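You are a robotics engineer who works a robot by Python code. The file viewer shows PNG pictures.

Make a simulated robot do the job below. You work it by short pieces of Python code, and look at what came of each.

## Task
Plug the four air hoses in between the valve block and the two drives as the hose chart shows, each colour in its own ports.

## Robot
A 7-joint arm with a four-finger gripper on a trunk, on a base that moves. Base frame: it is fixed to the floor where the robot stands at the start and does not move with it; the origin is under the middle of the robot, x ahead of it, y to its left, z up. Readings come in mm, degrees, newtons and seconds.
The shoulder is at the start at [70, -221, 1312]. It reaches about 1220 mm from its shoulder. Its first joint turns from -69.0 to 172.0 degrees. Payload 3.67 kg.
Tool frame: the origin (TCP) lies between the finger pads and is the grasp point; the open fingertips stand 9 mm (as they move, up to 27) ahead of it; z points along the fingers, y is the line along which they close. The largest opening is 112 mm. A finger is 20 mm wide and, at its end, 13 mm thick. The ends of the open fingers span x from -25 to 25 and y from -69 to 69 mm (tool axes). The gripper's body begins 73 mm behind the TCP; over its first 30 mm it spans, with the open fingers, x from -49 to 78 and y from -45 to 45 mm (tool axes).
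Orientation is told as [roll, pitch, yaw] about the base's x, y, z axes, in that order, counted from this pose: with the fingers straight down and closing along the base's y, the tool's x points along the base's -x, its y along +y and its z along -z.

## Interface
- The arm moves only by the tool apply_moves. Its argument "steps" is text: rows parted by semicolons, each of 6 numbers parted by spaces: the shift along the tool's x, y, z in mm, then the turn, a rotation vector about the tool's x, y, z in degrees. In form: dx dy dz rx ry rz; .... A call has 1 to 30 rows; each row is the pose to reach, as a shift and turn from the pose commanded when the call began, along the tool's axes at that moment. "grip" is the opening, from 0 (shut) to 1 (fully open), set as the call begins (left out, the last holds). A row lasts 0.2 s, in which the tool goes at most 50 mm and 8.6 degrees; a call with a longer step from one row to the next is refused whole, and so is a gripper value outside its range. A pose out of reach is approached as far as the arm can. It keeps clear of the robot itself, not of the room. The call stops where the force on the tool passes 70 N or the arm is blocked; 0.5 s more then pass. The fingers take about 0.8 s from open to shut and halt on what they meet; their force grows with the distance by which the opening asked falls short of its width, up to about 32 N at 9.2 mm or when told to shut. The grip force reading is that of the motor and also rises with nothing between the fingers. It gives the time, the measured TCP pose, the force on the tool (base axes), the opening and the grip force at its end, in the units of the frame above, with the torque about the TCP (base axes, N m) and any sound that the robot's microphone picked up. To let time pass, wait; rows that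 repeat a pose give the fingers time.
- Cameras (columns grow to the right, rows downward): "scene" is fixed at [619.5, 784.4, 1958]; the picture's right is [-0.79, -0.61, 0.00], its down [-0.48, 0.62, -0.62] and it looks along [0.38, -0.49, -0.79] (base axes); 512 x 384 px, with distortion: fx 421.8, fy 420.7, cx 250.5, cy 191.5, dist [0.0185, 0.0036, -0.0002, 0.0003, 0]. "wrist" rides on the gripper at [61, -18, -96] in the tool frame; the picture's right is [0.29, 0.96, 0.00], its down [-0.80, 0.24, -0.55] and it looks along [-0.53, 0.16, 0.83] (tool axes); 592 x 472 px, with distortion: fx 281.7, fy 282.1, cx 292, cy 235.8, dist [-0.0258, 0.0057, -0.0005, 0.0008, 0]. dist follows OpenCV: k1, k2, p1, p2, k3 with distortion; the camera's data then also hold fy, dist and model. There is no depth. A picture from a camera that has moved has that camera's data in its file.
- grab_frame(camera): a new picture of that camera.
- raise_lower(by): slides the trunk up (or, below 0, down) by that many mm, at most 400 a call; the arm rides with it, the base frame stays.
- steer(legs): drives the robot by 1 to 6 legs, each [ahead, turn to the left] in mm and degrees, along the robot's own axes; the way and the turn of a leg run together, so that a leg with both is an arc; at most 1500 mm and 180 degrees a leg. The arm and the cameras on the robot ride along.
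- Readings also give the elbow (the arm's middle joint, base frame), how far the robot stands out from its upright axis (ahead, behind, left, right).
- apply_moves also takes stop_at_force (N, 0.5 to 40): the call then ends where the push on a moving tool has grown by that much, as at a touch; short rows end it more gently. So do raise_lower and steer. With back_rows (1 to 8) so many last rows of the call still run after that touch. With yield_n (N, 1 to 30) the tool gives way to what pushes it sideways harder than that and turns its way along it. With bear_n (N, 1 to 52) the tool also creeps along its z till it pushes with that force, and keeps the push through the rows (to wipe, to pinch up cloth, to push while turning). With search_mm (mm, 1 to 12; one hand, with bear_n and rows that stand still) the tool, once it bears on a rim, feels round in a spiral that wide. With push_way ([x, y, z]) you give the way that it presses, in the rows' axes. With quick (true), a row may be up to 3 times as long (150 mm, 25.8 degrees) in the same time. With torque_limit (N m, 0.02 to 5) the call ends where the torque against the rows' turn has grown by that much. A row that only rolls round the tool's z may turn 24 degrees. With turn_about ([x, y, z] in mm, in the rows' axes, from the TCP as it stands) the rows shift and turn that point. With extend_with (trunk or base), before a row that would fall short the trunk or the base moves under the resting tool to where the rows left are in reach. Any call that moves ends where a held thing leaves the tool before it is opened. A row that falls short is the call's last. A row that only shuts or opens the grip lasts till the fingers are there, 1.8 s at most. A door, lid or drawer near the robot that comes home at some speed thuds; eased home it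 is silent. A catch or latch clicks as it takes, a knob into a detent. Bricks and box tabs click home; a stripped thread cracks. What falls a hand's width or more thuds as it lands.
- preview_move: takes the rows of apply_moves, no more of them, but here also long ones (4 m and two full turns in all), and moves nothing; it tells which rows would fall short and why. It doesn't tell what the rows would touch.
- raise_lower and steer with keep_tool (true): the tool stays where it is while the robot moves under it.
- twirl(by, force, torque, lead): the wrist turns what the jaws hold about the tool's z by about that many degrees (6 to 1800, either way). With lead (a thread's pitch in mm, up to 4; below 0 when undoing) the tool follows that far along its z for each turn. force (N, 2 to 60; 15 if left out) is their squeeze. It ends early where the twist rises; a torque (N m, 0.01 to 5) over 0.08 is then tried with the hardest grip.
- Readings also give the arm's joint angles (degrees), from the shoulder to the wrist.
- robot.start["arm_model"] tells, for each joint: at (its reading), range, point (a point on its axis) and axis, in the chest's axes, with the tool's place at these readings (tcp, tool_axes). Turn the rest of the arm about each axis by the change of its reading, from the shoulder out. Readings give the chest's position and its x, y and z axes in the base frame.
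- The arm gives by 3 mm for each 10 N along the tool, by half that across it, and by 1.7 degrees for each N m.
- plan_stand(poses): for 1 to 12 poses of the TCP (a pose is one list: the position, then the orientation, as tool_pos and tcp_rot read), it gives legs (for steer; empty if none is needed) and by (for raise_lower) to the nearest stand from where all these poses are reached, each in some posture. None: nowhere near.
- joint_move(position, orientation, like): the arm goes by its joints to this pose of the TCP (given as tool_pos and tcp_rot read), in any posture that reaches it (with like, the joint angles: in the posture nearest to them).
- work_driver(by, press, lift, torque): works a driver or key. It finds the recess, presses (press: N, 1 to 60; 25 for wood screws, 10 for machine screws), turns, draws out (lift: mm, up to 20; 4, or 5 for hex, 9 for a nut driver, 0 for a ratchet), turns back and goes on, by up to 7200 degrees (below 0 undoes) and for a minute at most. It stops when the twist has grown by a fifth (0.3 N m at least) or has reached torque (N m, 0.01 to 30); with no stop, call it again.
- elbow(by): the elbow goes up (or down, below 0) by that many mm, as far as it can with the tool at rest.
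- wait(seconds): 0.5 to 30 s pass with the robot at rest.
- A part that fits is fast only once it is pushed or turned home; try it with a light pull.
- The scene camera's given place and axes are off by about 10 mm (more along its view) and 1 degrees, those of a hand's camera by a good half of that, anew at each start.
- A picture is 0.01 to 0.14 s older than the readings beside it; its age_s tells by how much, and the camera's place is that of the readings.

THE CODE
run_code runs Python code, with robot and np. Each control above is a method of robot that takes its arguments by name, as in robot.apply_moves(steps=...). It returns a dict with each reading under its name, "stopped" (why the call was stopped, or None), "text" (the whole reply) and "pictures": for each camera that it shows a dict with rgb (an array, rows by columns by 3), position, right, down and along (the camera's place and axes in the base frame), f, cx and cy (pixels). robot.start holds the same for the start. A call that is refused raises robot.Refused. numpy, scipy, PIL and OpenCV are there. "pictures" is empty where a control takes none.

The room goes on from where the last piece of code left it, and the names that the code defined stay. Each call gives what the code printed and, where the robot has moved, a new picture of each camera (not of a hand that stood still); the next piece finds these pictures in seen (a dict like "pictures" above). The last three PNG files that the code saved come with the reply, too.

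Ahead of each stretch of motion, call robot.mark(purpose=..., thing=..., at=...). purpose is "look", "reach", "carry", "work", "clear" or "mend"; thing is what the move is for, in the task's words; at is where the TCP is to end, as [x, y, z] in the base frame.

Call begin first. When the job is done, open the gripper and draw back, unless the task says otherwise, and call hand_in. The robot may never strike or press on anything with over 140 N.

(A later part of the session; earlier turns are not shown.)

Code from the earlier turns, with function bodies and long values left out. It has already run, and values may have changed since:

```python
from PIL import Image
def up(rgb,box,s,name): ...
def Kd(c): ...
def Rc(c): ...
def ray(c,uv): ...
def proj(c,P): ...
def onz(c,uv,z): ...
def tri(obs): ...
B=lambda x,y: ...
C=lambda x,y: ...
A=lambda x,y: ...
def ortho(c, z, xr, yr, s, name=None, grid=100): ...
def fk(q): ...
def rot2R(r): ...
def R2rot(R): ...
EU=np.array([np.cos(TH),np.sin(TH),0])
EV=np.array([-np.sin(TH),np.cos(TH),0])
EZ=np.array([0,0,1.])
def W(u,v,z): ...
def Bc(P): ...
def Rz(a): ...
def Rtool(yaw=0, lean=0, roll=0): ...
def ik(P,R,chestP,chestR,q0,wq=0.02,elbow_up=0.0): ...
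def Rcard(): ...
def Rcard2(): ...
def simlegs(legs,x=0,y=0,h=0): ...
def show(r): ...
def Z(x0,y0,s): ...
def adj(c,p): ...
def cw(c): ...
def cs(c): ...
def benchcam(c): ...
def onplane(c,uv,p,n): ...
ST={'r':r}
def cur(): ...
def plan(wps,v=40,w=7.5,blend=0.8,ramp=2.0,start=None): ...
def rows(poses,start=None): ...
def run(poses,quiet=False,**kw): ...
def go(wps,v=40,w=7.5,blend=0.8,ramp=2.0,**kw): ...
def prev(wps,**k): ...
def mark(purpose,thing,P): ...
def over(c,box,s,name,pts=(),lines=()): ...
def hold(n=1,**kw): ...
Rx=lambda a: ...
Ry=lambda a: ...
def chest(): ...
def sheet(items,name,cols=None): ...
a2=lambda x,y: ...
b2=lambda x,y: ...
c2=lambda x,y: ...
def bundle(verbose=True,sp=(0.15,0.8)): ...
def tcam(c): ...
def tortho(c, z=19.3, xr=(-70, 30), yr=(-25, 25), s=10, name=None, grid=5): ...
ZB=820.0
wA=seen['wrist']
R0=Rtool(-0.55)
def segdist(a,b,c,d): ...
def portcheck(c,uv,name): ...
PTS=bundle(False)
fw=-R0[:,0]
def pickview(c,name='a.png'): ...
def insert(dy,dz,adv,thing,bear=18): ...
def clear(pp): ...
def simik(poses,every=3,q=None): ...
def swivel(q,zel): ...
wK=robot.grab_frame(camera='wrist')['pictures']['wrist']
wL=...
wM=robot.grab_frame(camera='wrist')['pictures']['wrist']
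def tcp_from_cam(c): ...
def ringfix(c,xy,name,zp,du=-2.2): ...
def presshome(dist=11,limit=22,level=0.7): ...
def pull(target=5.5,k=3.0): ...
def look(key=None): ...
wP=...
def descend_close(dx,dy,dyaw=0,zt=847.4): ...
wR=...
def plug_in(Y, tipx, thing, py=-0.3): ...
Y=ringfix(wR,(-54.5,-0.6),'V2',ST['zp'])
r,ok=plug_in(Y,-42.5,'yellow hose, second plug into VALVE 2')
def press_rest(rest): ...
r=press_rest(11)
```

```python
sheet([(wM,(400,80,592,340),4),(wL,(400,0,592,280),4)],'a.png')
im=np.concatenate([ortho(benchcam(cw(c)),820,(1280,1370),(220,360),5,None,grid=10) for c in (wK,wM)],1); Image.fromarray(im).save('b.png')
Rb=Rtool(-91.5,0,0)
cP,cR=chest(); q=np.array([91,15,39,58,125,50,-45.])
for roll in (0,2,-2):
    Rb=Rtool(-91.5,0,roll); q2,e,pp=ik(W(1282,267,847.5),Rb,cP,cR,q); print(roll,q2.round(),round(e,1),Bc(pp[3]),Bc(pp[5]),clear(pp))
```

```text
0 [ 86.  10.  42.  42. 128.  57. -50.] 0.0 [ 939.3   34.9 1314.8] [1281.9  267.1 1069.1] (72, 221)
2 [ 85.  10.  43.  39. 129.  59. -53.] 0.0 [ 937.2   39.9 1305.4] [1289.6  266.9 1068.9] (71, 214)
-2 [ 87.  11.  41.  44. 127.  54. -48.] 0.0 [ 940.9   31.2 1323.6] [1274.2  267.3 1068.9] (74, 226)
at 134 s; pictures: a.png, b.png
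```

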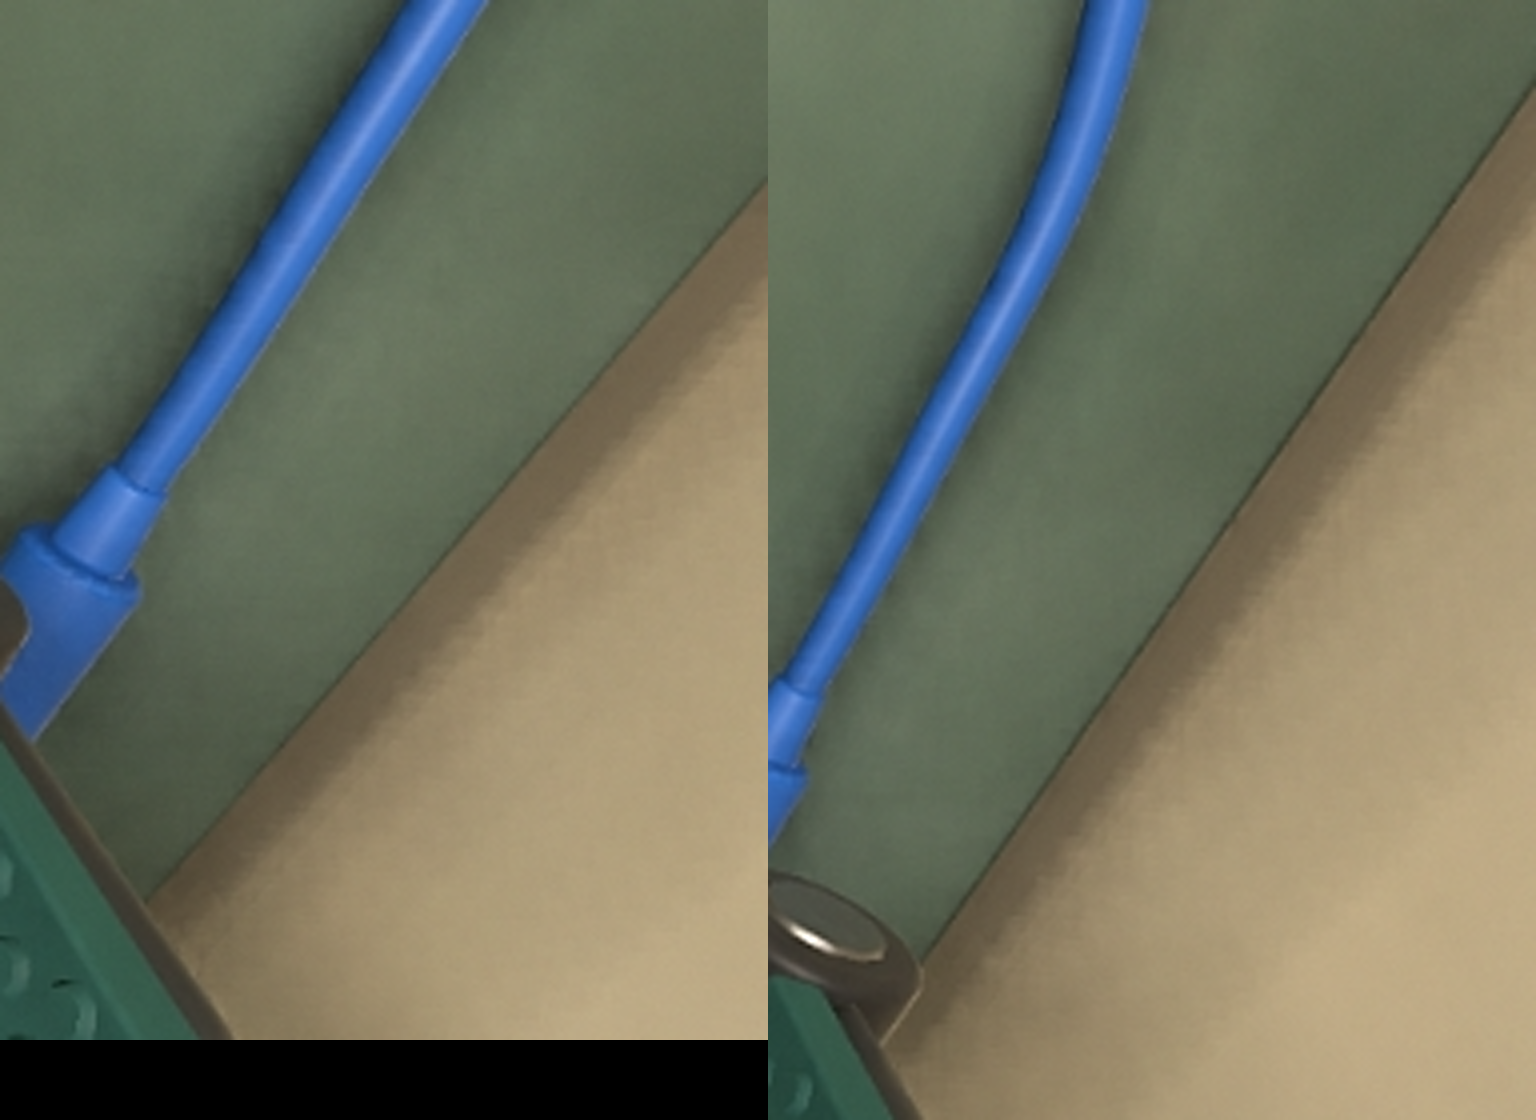

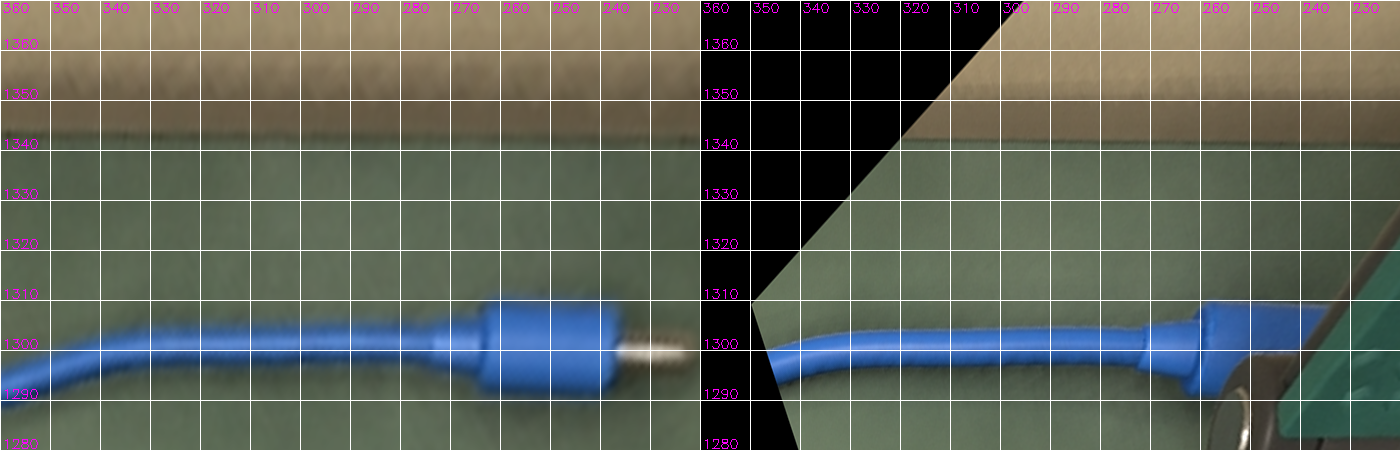

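```python
Rb=Rtool(-91,0,-2)
wpsB=[(W(1008,-51,965),R0),(W(1030,70,1035),Rtool(-30)),(W(1090,260,1040),Rtool(-80)),(W(1258,268,980),Rb),(W(1279,267,885),Rb)]
prev(wpsB); simik(plan(wpsB))
Pin,Rin=cur()
mark('clear','yellow hose, second plug',Pin+EZ*60)
r=run([(Pin+fw*1.5,Rin)]*2,grip=0.3,quiet=True)
mark('reach','blue hose, first plug',W(1287,267,848))
r=go(wpsB,v=38,blend=0.6,ramp=3)
wS=look('wS'); pickview(wS)
q=np.array(ST['r']['joint angles']); cP,cR=chest(); print(clear(fk(q)[1]@cR.T+cP))
```

```text
22 rows: every row is in reach
[1013.  -51.  899.] [ 108.   56.   34.  109.   86.   48. -113.] 0.0 [ 839. -361. 1444.] (195, 161)
[1014.  -18.  982.] [ 115.   56.   36.  113.   91.   55. -104.] 0.0 [ 828. -365. 1482.] (249, 186)
[1031.   69. 1030.] [116.  48.  40. 111.  97.  56. -79.] 0.0 [ 865. -298. 1513.] (208, 223)
[1056.  153. 1037.] [113.  38.  43. 105. 102.  56. -56.] 0.0 [ 899. -218. 1522.] (180, 246)
[1084.  234. 1039.] [111.  29.  46.  96. 108.  56. -35.] 0.0 [ 922. -137. 1521.] (185, 267)
[1167.  264. 1012.] [105.  24.  47.  80. 112.  57. -33.] 0.0 [ 938.  -84. 1479.] (139, 308)
[1258.  268.  957.] [ 96.  18.  49.  60. 115.  59. -39.] 0.0 [ 949.  -32. 1403.] (86, 296)
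[1279.  267.  885.] [ 88.  15.  50.  49. 116.  58. -44.] 0.0 [ 946.   -2. 1338.] (71, 244)
stop: None | t 139.9 | B [1279.1  266.8  884.1] rot [1.7, 0.1, -98.7] | F [ 0.3  0.3 -0.4] M [-0.02, 0.01, 0.0] | w 33.2 gf 0.0 | q [ 87.  15.  52.  49. 115.  58. -44.] elbow [ 945.4   -1.3 1337.7] {}
reading [1279.1  266.8  884.1] camera [1277.8  268.2  884.7]
plug z in tool 56.700000000000045
(70, 242)
at 140 s; pictures: scene, wrist, a.png
```

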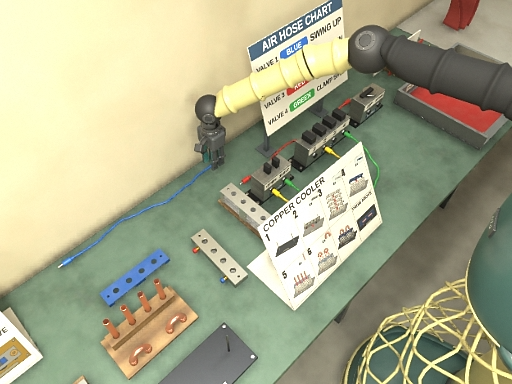

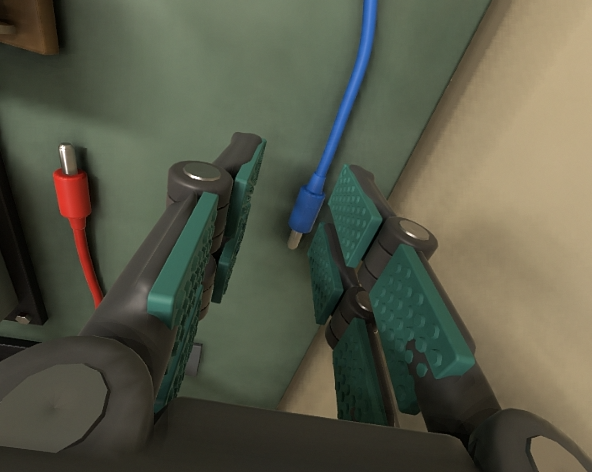

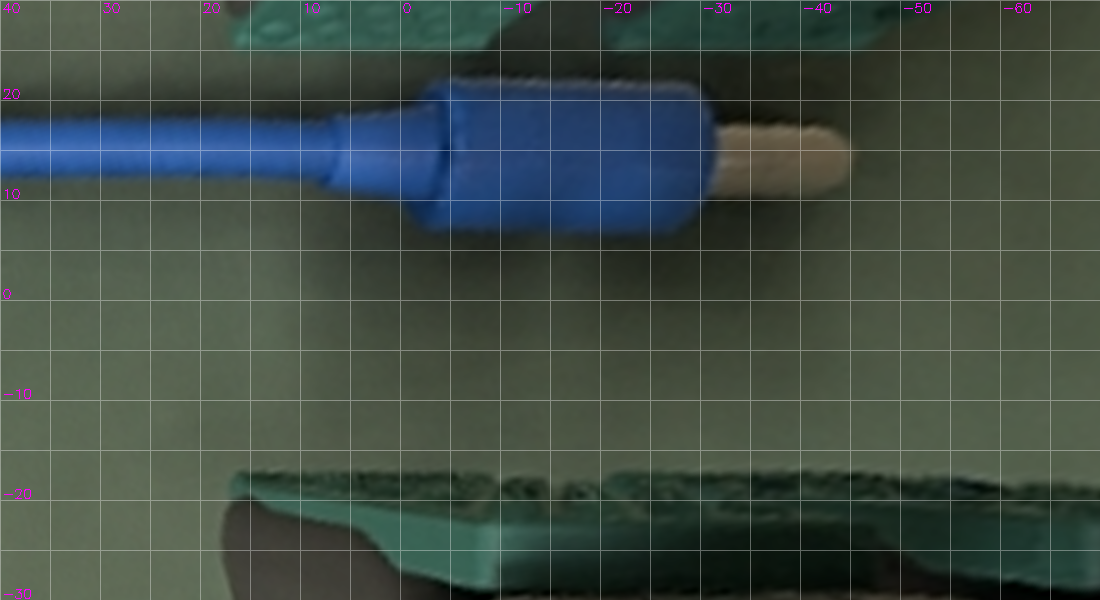

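```python
wT=descend_close(1.0,10.3,-0.5,zt=847.8)
q=np.array(ST['r']['joint angles']); cP,cR=chest(); print(clear(fk(q)[1]@cR.T+cP))
Rb2=Rtool(-90,0,-2)
wpsL=[(W(1275,278,980),Rb2),(W(1245,280,1330),Rb2),(W(1200,270,1470),Rtool(-85,3)),(W(1110,230,1550),Rtool(-60,10))]
prev(wpsL,v=42,blend=1.5,ramp=5); simik(plan(wpsL,v=42,blend=1.5,ramp=5));
```

```text
stop: None | t 141.4 | B [1289.5  267.6  848.5] rot [1.7, -0.1, -99.2] | F [-0.  -0.6 -0.2] M [-0.04, -0.01, 0.02] | w 33.2 gf 0.0 | q [ 83.  13.  53.  41. 115.  59. -48.] elbow [ 940.8   19.3 1298. ] {}
stop: None | t 142.0 | B [1289.5  267.1  848.4] rot [2.0, -0.3, -99.2] | F [-0.3 -0.2 -0.3] M [0.01, 0.02, 0.02] | w 14.9 gf 32.0 | q [ 83.  13.  52.  42. 115.  58. -47.] elbow [ 944.    18.1 1297.2] {}
plug z in tool 21.050000000000068
(68, 210)
24 rows: every row is in reach
[1289.  267.  852.] [ 84.  13.  52.  42. 115.  58. -47.] 0.0 [ 940.   16. 1301.] (68, 213)
[1282.  272.  913.] [ 89.  16.  52.  50. 114.  60. -44.] 0.0 [ 948.   -5. 1352.] (76, 260)
[1271.  278. 1031.] [ 99.  19.  52.  60. 115.  64. -40.] 0.0 [ 947.  -35. 1436.] (99, 337)
[1260.  279. 1153.] [107.  21.  54.  65. 117.  71. -39.] 0.0 [ 934.  -57. 1508.] (167, 410)
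[1248.  279. 1275.] [115.  22.  56.  65. 120.  78. -39.] 0.0 [ 915.  -67. 1568.] (265, 451)
[1222.  274. 1393.] [121.  21.  58.  65. 122.  87. -42.] 0.0 [ 890.  -72. 1622.] (370, 484)
[1170.  256. 1490.] [128.  23.  60.  69. 123.  95. -50.] 0.0 [ 858.  -94. 1672.] (465, 512)
[1120.  234. 1541.] [134.  26.  62.  76. 121.  99. -59.] 0.0 [ 831. -127. 1702.] (523, 528)
[1110.  230. 1550.] [135.  26.  62.  77. 120.  99. -61.] 0.0 [ 825. -134. 1707.] (534, 530)
at 142 s; pictures: scene, wrist, b.png
```

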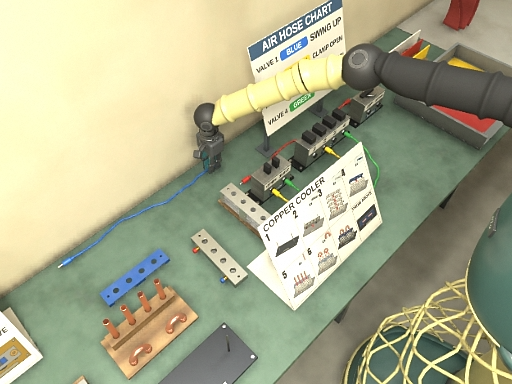

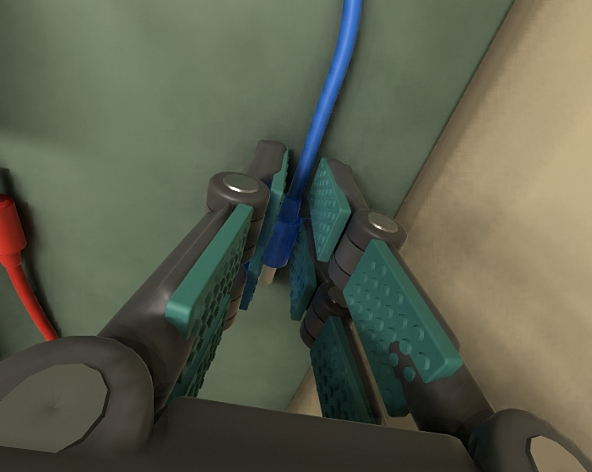

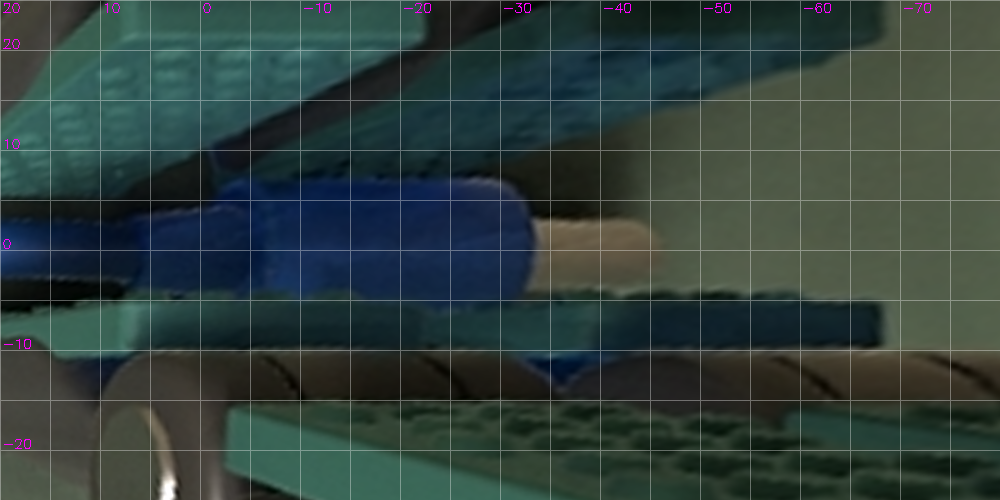

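```python
V=Bc(PTS['V1'])
mark('carry','blue hose, first plug to VALVE 1',W(1013,V[1],891))
r=go(wpsL,v=42,blend=1.5,ramp=5)
sU=robot.grab_frame(camera='scene')['pictures']['scene']; Image.fromarray(sU['rgb']).resize((1024,768)).save('b.png')
wps=[(W(1090,50,1545),Rtool(-25,10)),(W(1030,-240,1470),Rtool(0,5)),(W(1012,-255,1370),R0),(W(990,-120,1110),R0),(W(984,-8,950),R0),(W(984,V[1],900),R0)]
pl=plan(wps,v=45,blend=1.0,ramp=3.5); print(len(pl)); prev(wps,v=45,blend=1.0,ramp=3.5)
```

```text
stop: None | t 147.4 | B [1109.9  226.3 1549.9] rot [0.1, -9.6, -67.9] | F [ 0.3 -0.9  0.2] M [-0.04, 0.0, 0.0] | w 14.9 gf 31.8 | q [136.  26.  61.  78. 121.  99. -62.] elbow [ 825.1 -133.3 1712.4] {}
30
30 rows: every row is in reach
at 148 s; pictures: scene, wrist, b.png
```

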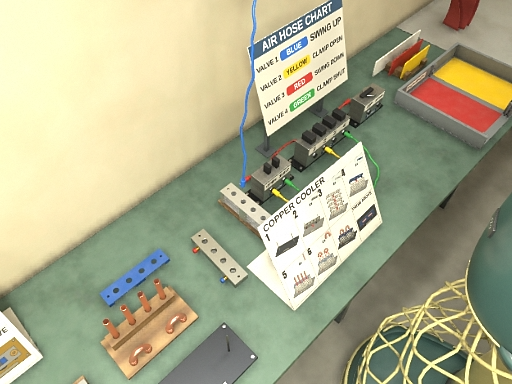

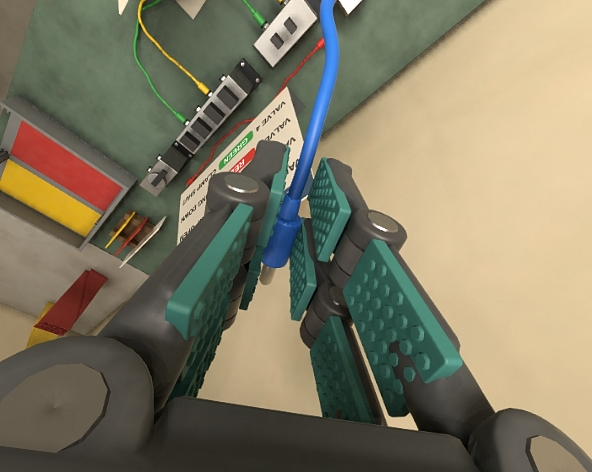

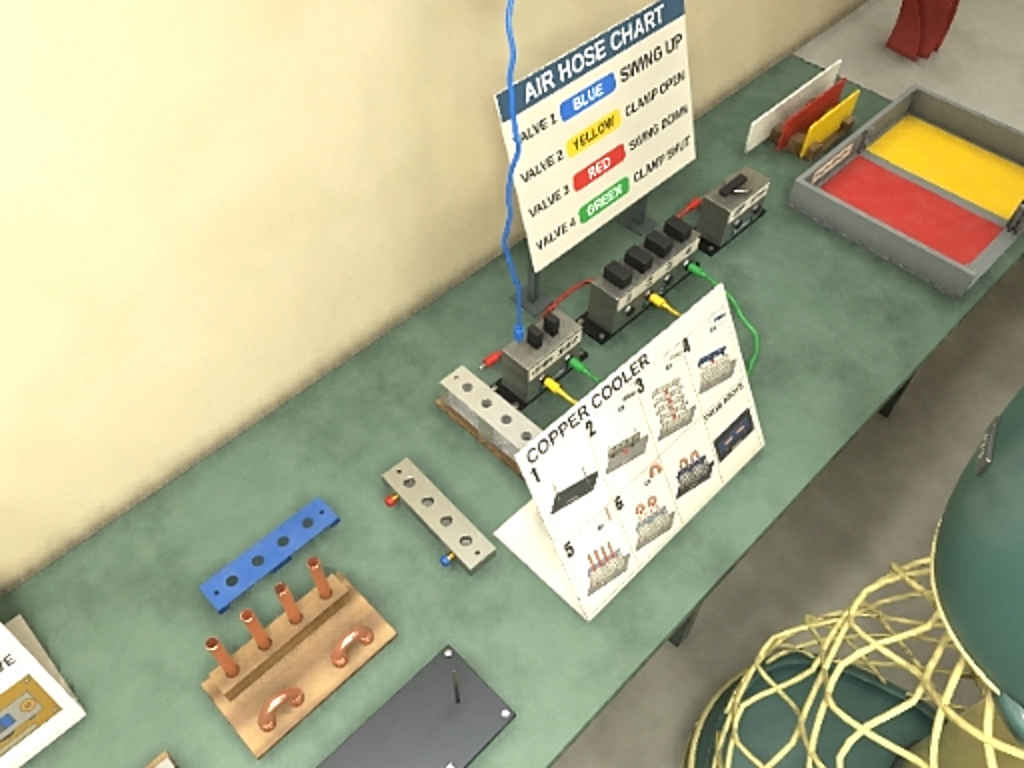

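```python
r=run(pl)
wV=look('wV'); tortho(wV,z=20.3,xr=(-100,0),name='a.png');
```

```text
stop: None | t 156.9 | B [984.7  -2.5 898.7] rot [-0.2, 0.1, -8.2] | F [0.8 0.9 0.2] M [0.01, -0.01, 0.02] | w 14.9 gf 32.4 | q [ 102.   56.   42.  113.   81.   53. -105.] elbow [ 847.7 -353.1 1417. ] {}
reading [984.7  -2.5 898.7] camera [985.9  -1.1 897.8]
at 157 s; pictures: scene, wrist, a.png
```

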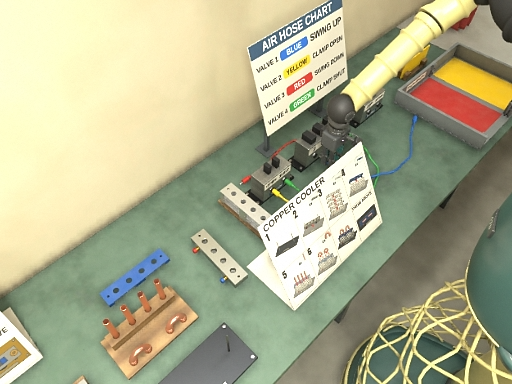

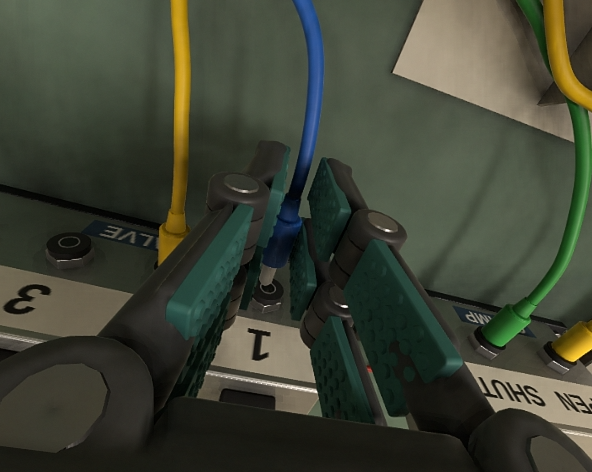

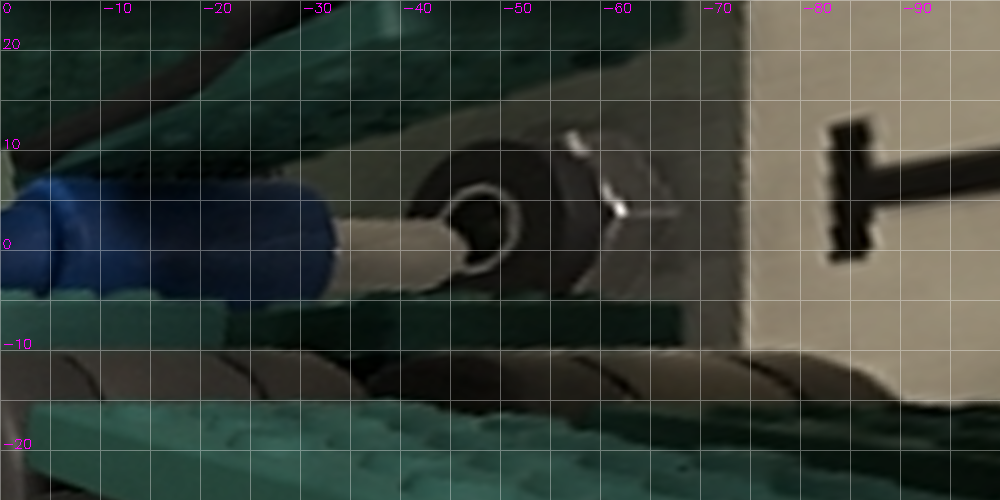

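```python
def ringfix2(c,xy,name,du=-2.2,zw=869.8):
    P,R=cur(); Pc,_=tcp_from_cam(c); P=(P+Pc)/2
    t=tcam(c); o=t['position']; v=np.array([xy[0],xy[1],20.3])-o
    X=PTS[name]+EU*du; X[2]=zw; Xt=R.T@(X-P)
    Y1=o+v*(Xt[0]-o[0])/v[0]; Y2=o+v*(Xt[2]-o[2])/v[2]; Y=(Y1+Y2)/2
    print('by depth',Y1,'by height',Y2,'world',Bc(P+R@Y)); return Y
def plug_in(Y,tipx,thing,py=-0.3):
    P,R=cur(); fw=-R0[:,0]; m=np.array([tipx,py,ST['zp']]); M=P+R@Y
    gap=(M-(P+R@m))@fw
    mark('work',thing,M+fw*15-R0@m)
    ds=[-gap*0.66,-gap*0.33-0.5]+list(np.arange(-1,7.5,1.4))
    r=run([(M+fw*d-R0@m,R0) for d in ds],stop_at_force=9)
    P2,R2=cur(); depth=(P2+R2@m-M)@fw; print('gap',round(gap,1),'depth',round(depth,1))
    if r['stopped'] or depth<3:
        c=look(); tortho(c,z=20.3,xr=(-80,20),name='a.png'); return r,False
    r=press_rest(15-depth); return r,r.get('heard')=='snap'
Y=ringfix2(wV,(-47.7,2.1),'V1')
r,ok=plug_in(Y,-44.3,'blue hose, first plug into VALVE 1')
if ok: pull(7.5,2.6)
```

```text
by depth [-56.8   3.6  29.8] by height [-55.4   3.4  28.3] world [1041.4    1.1  869.1]
stop: stopped in row 7: the force on the tool changed by as much as was asked; the commanded pose now lies on the row's line, as far along as the tool got | t 158.9 | B [997.8   4.6 891.8] rot [0.2, -0.2, -8.0] | F [-1.5 -0.3  0. ] M [-0.03, 0.07, -0.01] | w 14.9 gf 31.3 | q [ 101.   55.   42.  111.   81.   52. -106.] elbow [ 854.6 -345.4 1413.1] {}
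time: 158.9
tool_pos: [989.4, -129.1, 891.8]
tcp_rot: [0.2, -0.2, -8.0]
ft_force: [-1.5, -0.1, 0.0]
moment: [-0.03, 0.07, -0.01]
width: 14.9
grip_force: 31.3
joint angles: [101.2, 54.7, 42.5, 111.0, 81.4, 51.8, -106.2]
elbow: [800.6, -456.8, 1413.1]
joints allow a turn about the tool's z of: [280.0, -60.0]
trunk travel left (down, up): [-826.0, 14.0]
robot x, y, heading: [316.8, 104.3, 9.3]
stands out: [693.0, 280.0, 300.0, 731.0]
chest position: [315.5, 103.7, 1377.3]
chest axes: [[0.9871, 0.16, 0.0], [-0.16, 0.9871, 0.0006], [0.0001, -0.0005, 1.0]]
stopped in row 7: the force on the tool changed by as much as was asked; the commanded pose now lies on the row's line, as far along as the tool got
gap 11.8 depth 1.3
reading [997.8   4.6 891.8] camera [996.2   4.9 891.6]
at 159 s; pictures: scene, wrist, a.png
```

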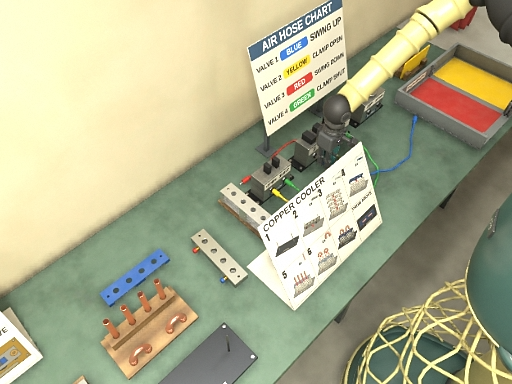

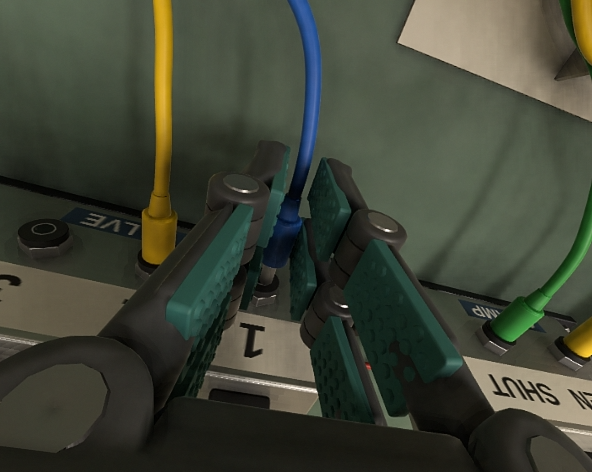

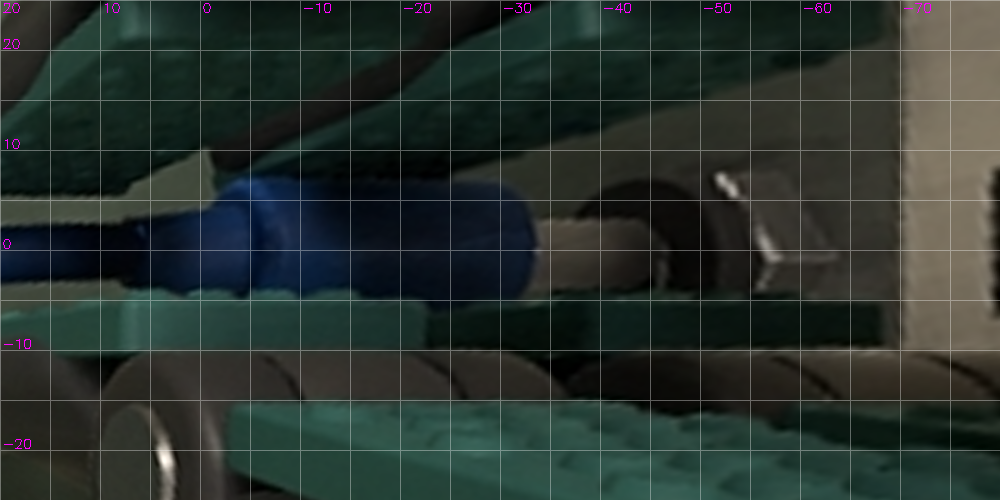

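```python
P,R=cur(); T=P+R[:,1]*(-2.0)+R[:,2]*1.0
mark('work','blue hose, first plug into VALVE 1',T+fw*15)
r=run([(T-fw*0.8,R),(T-fw*0.5,R)]+[(T+fw*d,R) for d in np.arange(1,8.1,1.4)],stop_at_force=9)
depth=(cur()[0]-P)@fw; print(depth)
if not r['stopped'] and depth>3:
    r=press_rest(15-depth)
    if r.get('heard')=='snap': pull(7.5,2.6)
else:
    c=look(); tortho(c,z=20.3,xr=(-80,20),name='a.png')
sW=robot.grab_frame(camera='scene')['pictures']['scene']
ortho(benchcam(cs(sW)),826,(700,1100),(-520,10),2.5,'c.png',grid=50);
```

```text
stop: stopped in row 7: the force on the tool changed by as much as was asked; the commanded pose now lies on the row's line, as far along as the tool got | t 160.9 | B [1000.     3.1  889.7] rot [0.2, 0.2, -7.9] | F [-0.3  2.3 -2.1] M [0.05, 0.07, 0.1] | w 14.9 gf 31.7 | q [ 101.   55.   42.  110.   82.   52. -107.] elbow [ 854.6 -345.4 1413.1] {}
time: 160.9
tool_pos: [991.4, -130.9, 889.7]
tcp_rot: [0.2, 0.2, -7.9]
ft_force: [0.0, 2.3, -2.1]
moment: [0.05, 0.07, 0.1]
width: 14.9
grip_force: 31.7
joint angles: [101.2, 54.7, 42.4, 110.5, 82.1, 51.6, -107.2]
elbow: [800.6, -456.8, 1413.1]
joints allow a turn about the tool's z of: [280.0, -60.0]
trunk travel left (down, up): [-826.0, 14.0]
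robot x, y, heading: [316.8, 104.3, 9.3]
stands out: [697.0, 280.0, 300.0, 730.0]
chest position: [315.7, 105.1, 1377.2]
chest axes: [[0.9871, 0.1599, -0.0004], [-0.1599, 0.9871, 0.0003], [0.0004, -0.0002, 1.0]]
stopped in row 7: the force on the tool changed by as much as was asked; the commanded pose now lies on the row's line, as far along as the tool got
2.2375894932234646
reading [1000.     3.1  889.7] camera [1000.     3.8  890.3]
at 161 s; pictures: scene, wrist, a.png, c.png
```

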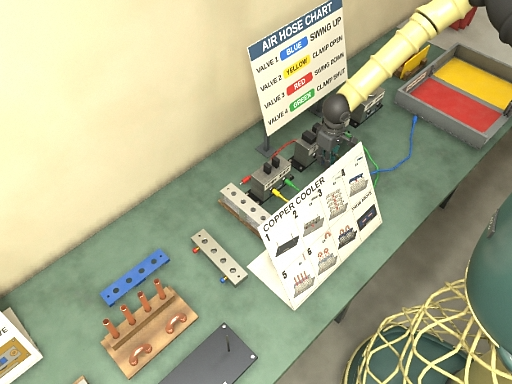

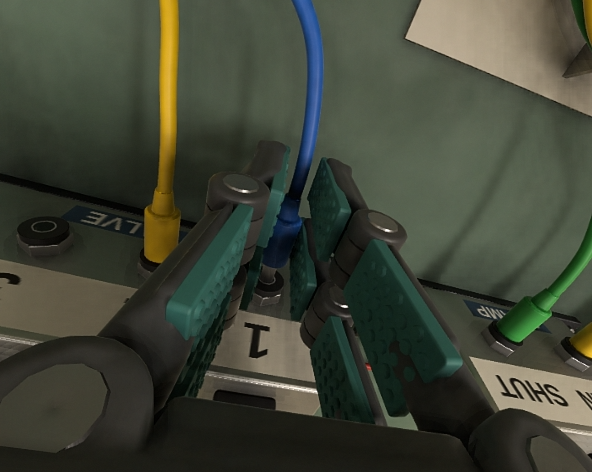

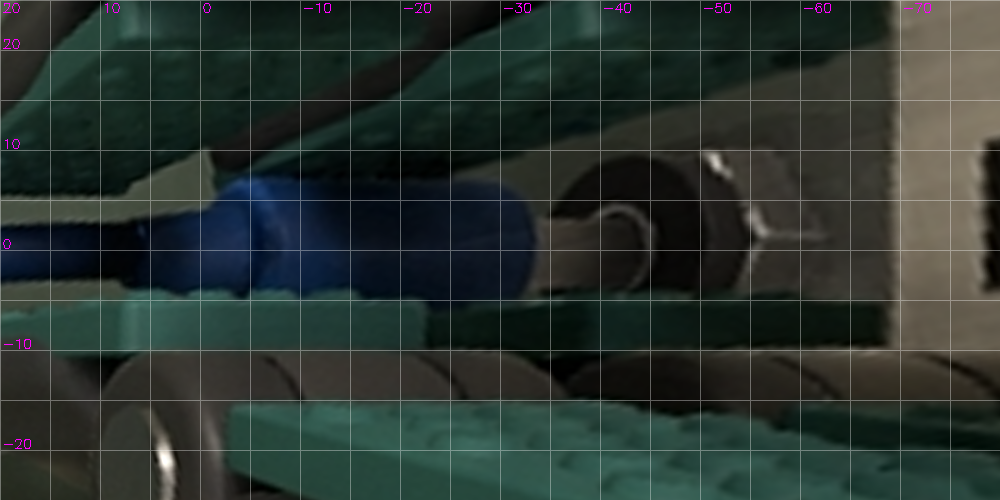

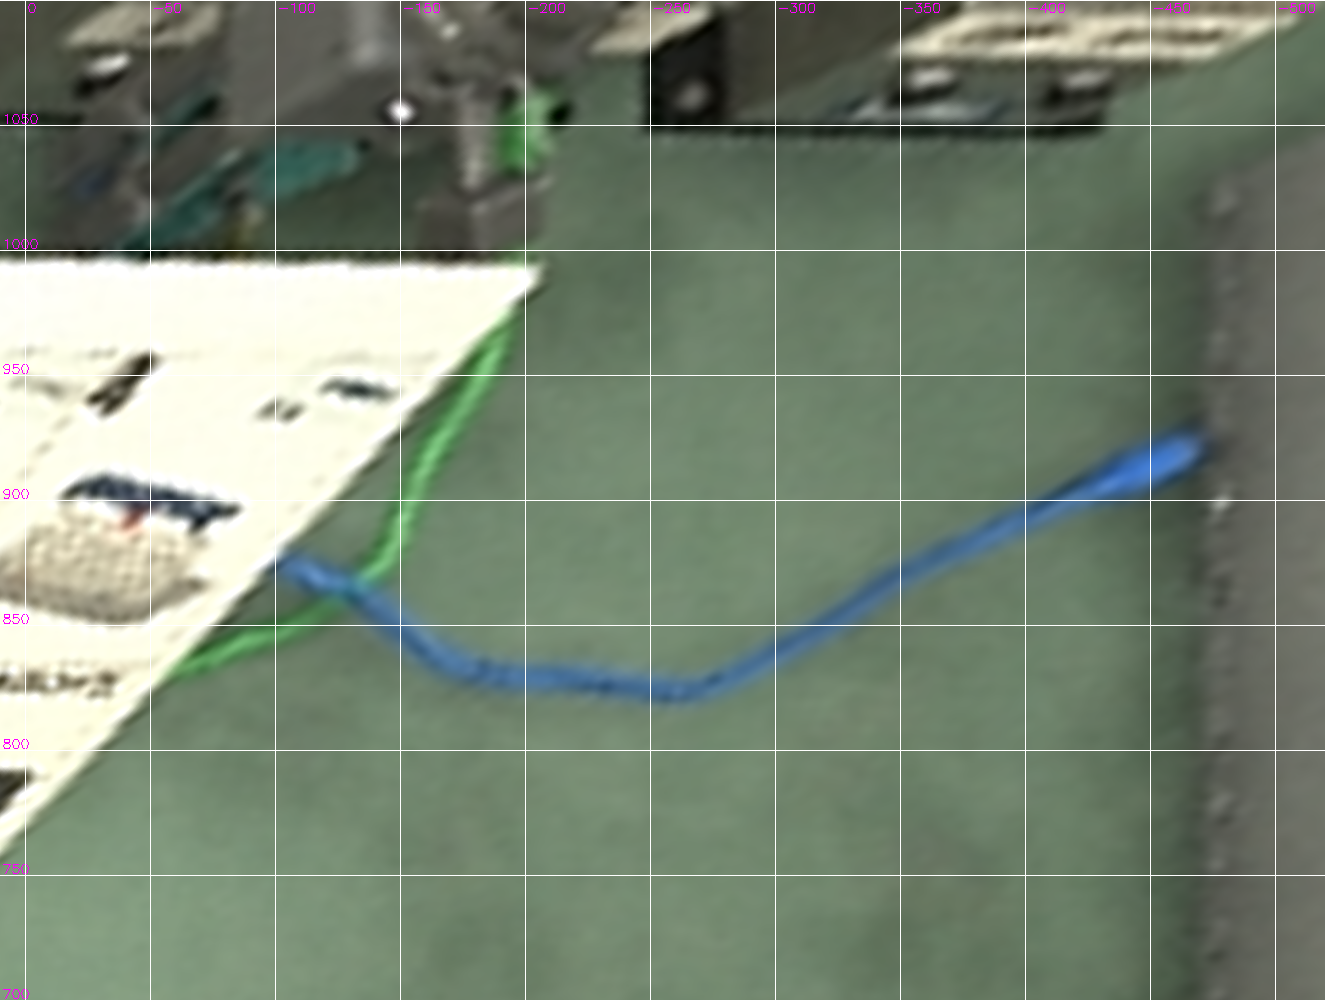

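```python
P2,R2=cur(); off=EV*0.6-EZ*0.6
r=run([(P2+off+fw*d,R2) for d in np.arange(1.0,20,1.5)],stop_at_force=25)
print('went',round((cur()[0]-P2)@fw,1))
c=look(); tortho(c,z=20.3,xr=(-80,20),name='a.png')
if r.get('heard')=='snap': pull(7.5,2.6)
```

```text
stop: None | t 163.7 | B [1013.     2.2  890.4] rot [0.1, 0.6, -8.1] | F [-18.    2.1   1. ] M [0.08, 0.24, 0.1] | w 14.9 gf 31.4 | q [ 101.   54.   43.  108.   84.   52. -109.] elbow [ 857.7 -336.4 1414.2] {'heard': 'snap'}
went 13.1
reading [1013.     2.2  890.4] camera [1012.4    3.2  891.4]
stop: None | t 165.0 | B [1012.7    1.7  890.1] rot [0.2, -0.5, -8.3] | F [ 8.7 -0.  -0.5] M [0.01, -0.14, 0.02] | w 14.9 gf 31.9 | q [ 101.   54.   42.  109.   82.   51. -108.] elbow [ 859.5 -340.7 1412.2] {}
back 9.8 pull [ 7.9  0.1 -0.3] moved -0.33846350593148555
at 165 s; pictures: scene, wrist, a.png, b.png
```

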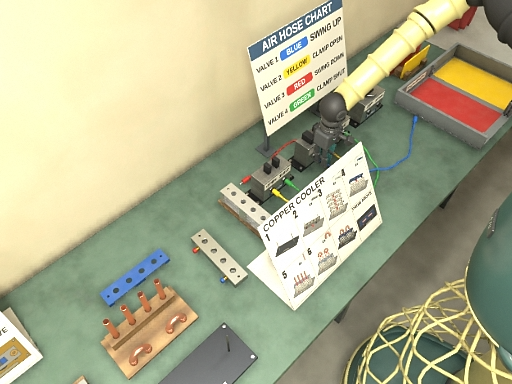

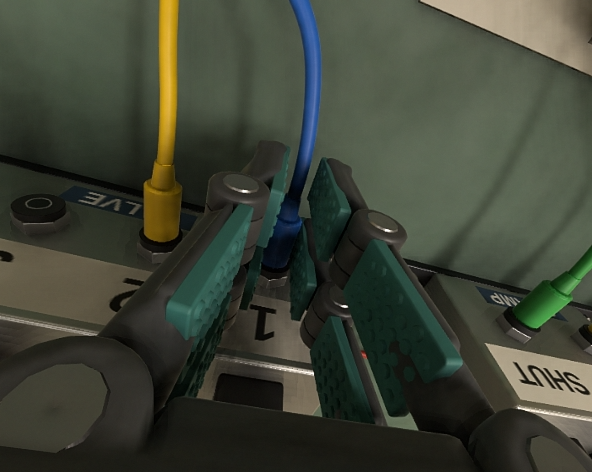

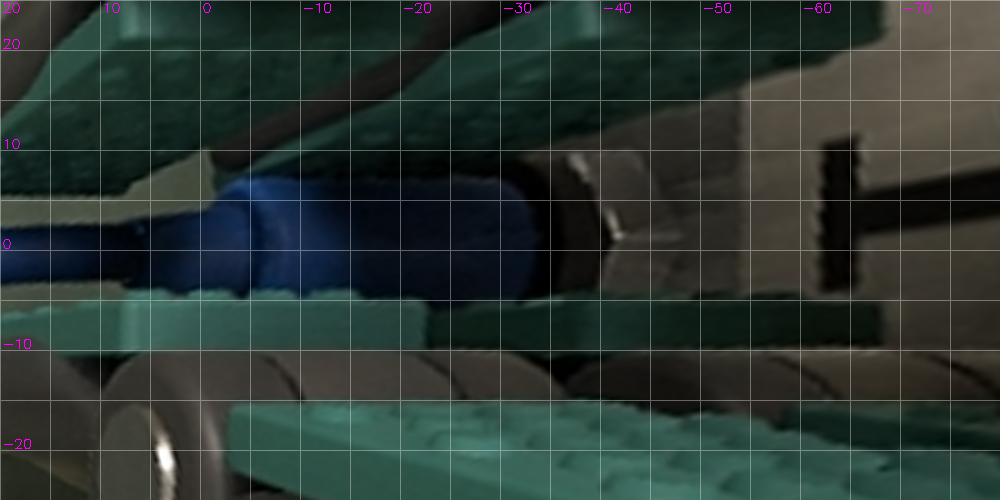

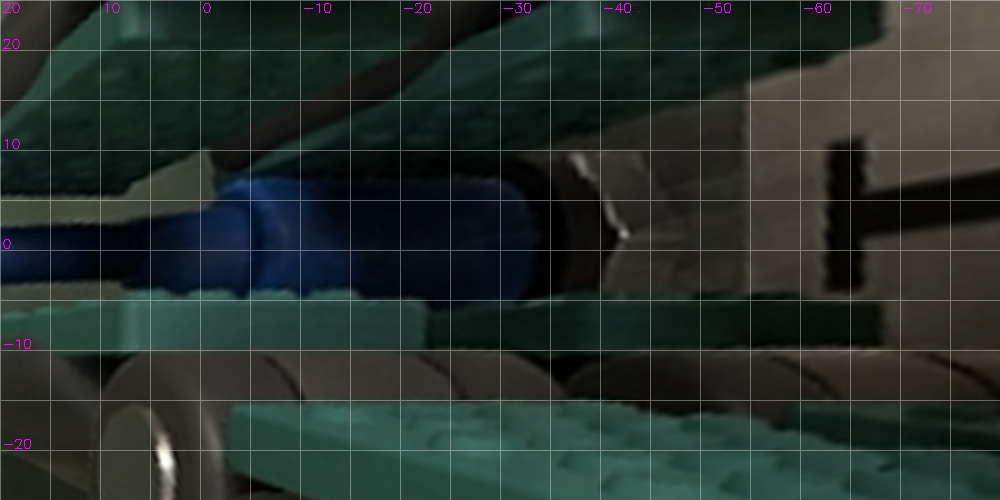

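```python
sX=seen['scene']
ortho(benchcam(cs(sX)),827,(800,1000),(-560,-330),5,'a.png',grid=20)
ortho(benchcam(cw(wP)),820,(760,1060),(-620,-330),3,'b.png',grid=20)
up(wA['rgb'],(130,0,260,200),5,'c.png')
```

```text
at 165 s; pictures: a.png, b.png, c.png
```

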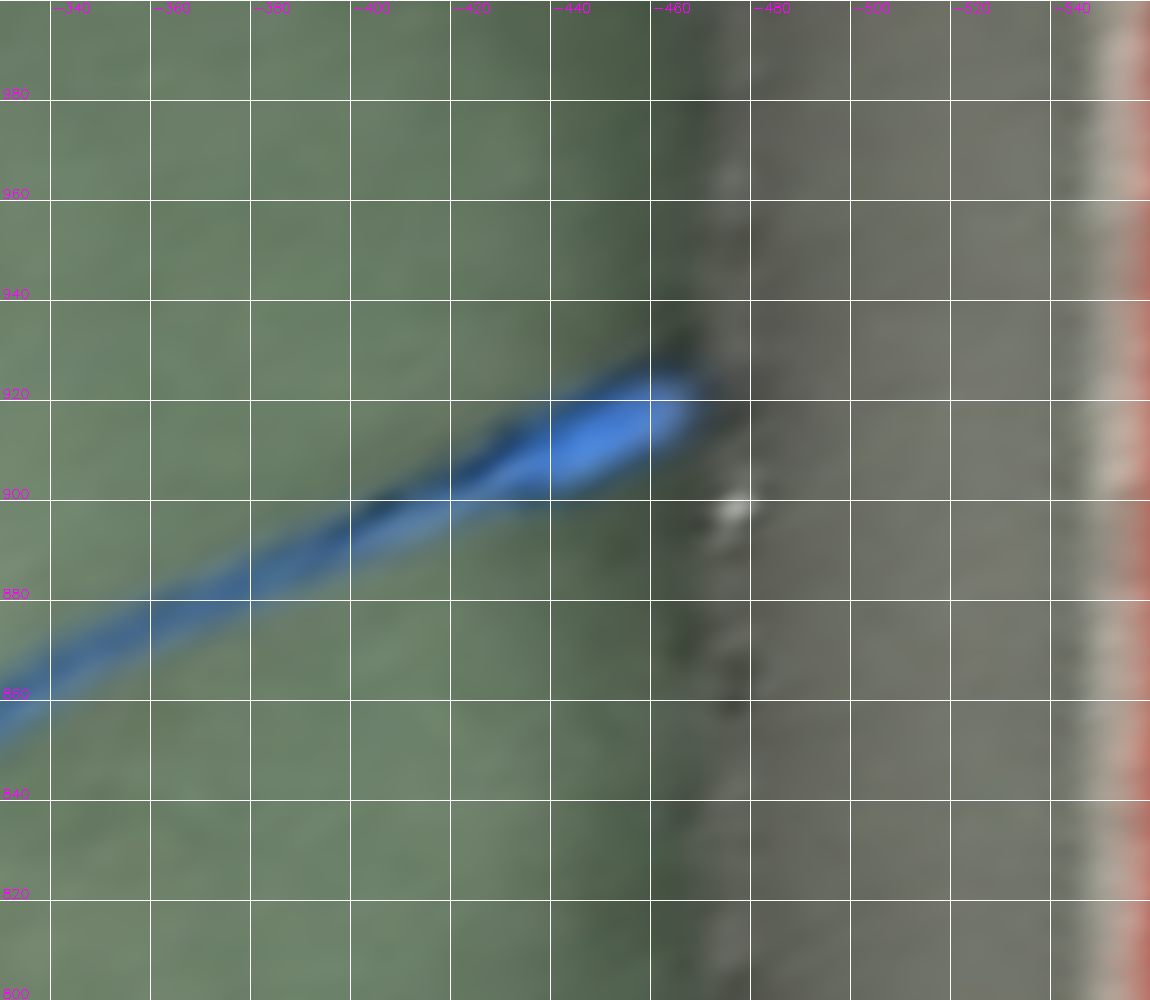

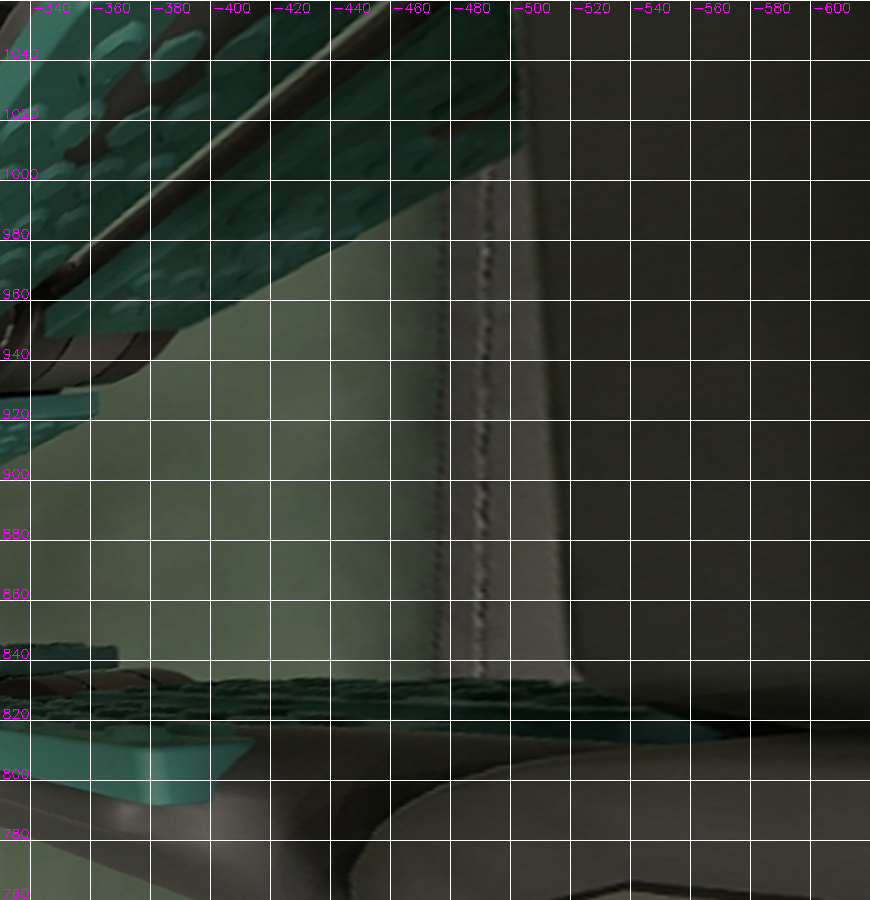

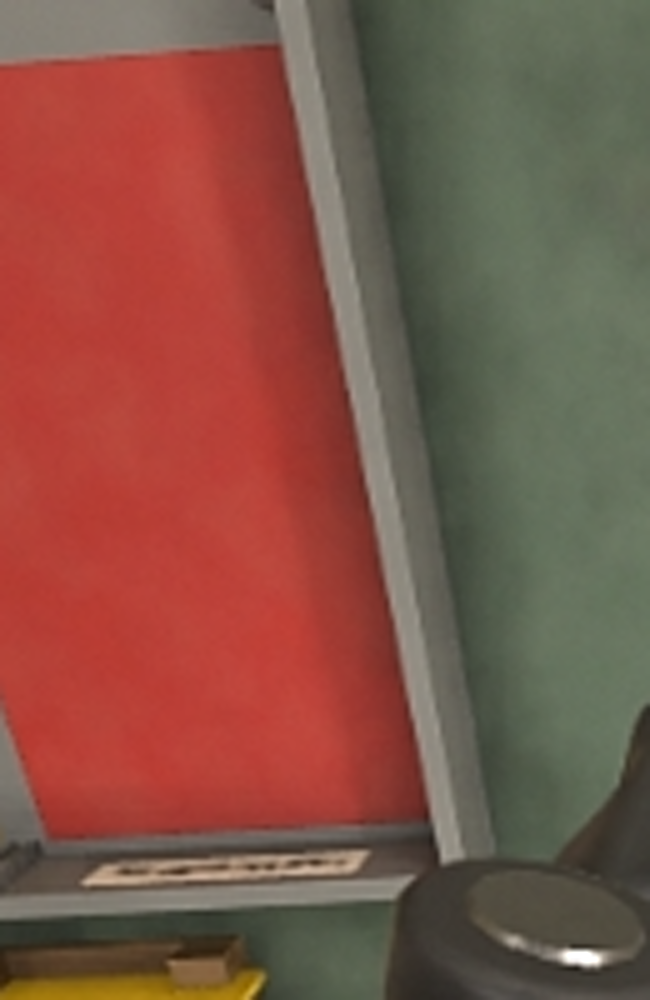

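```python
Pin,Rin=cur()
mark('clear','blue hose, first plug',Pin+EZ*50)
r=run([(Pin+fw*2.5,Rin)]*2,grip=0.25,quiet=True)
Rp=Rtool(-75)
mark('reach','blue hose, second plug',W(906.5,-433,848))
r=go([(W(1008,1,945),R0),(W(975,-150,950),Rtool(-25)),(W(905,-395,925),Rp),(W(902,-418,882),Rp)],v=38,blend=0.5,ramp=3)
wY=look('wY'); pickview(wY)
ortho(benchcam(cw(wY)),820,(850,980),(-520,-400),6,'b.png',grid=10);
```

```text
stop: None | t 170.2 | B [ 902.6 -417.2  886.9] rot [-0.3, -0.1, -82.6] | F [ 1.  -0.4 -0.7] M [0.01, 0.02, 0.01] | w 28.4 gf 0.0 | q [115. 106.  41. 109.  74.  69. -80.] elbow [ 479.9 -557.7 1298.4] {}
reading [ 902.6 -417.2  886.9] camera [ 903.9 -416.9  888.2]
plug z in tool 59.5
at 170 s; pictures: scene, wrist, a.png, b.png
```

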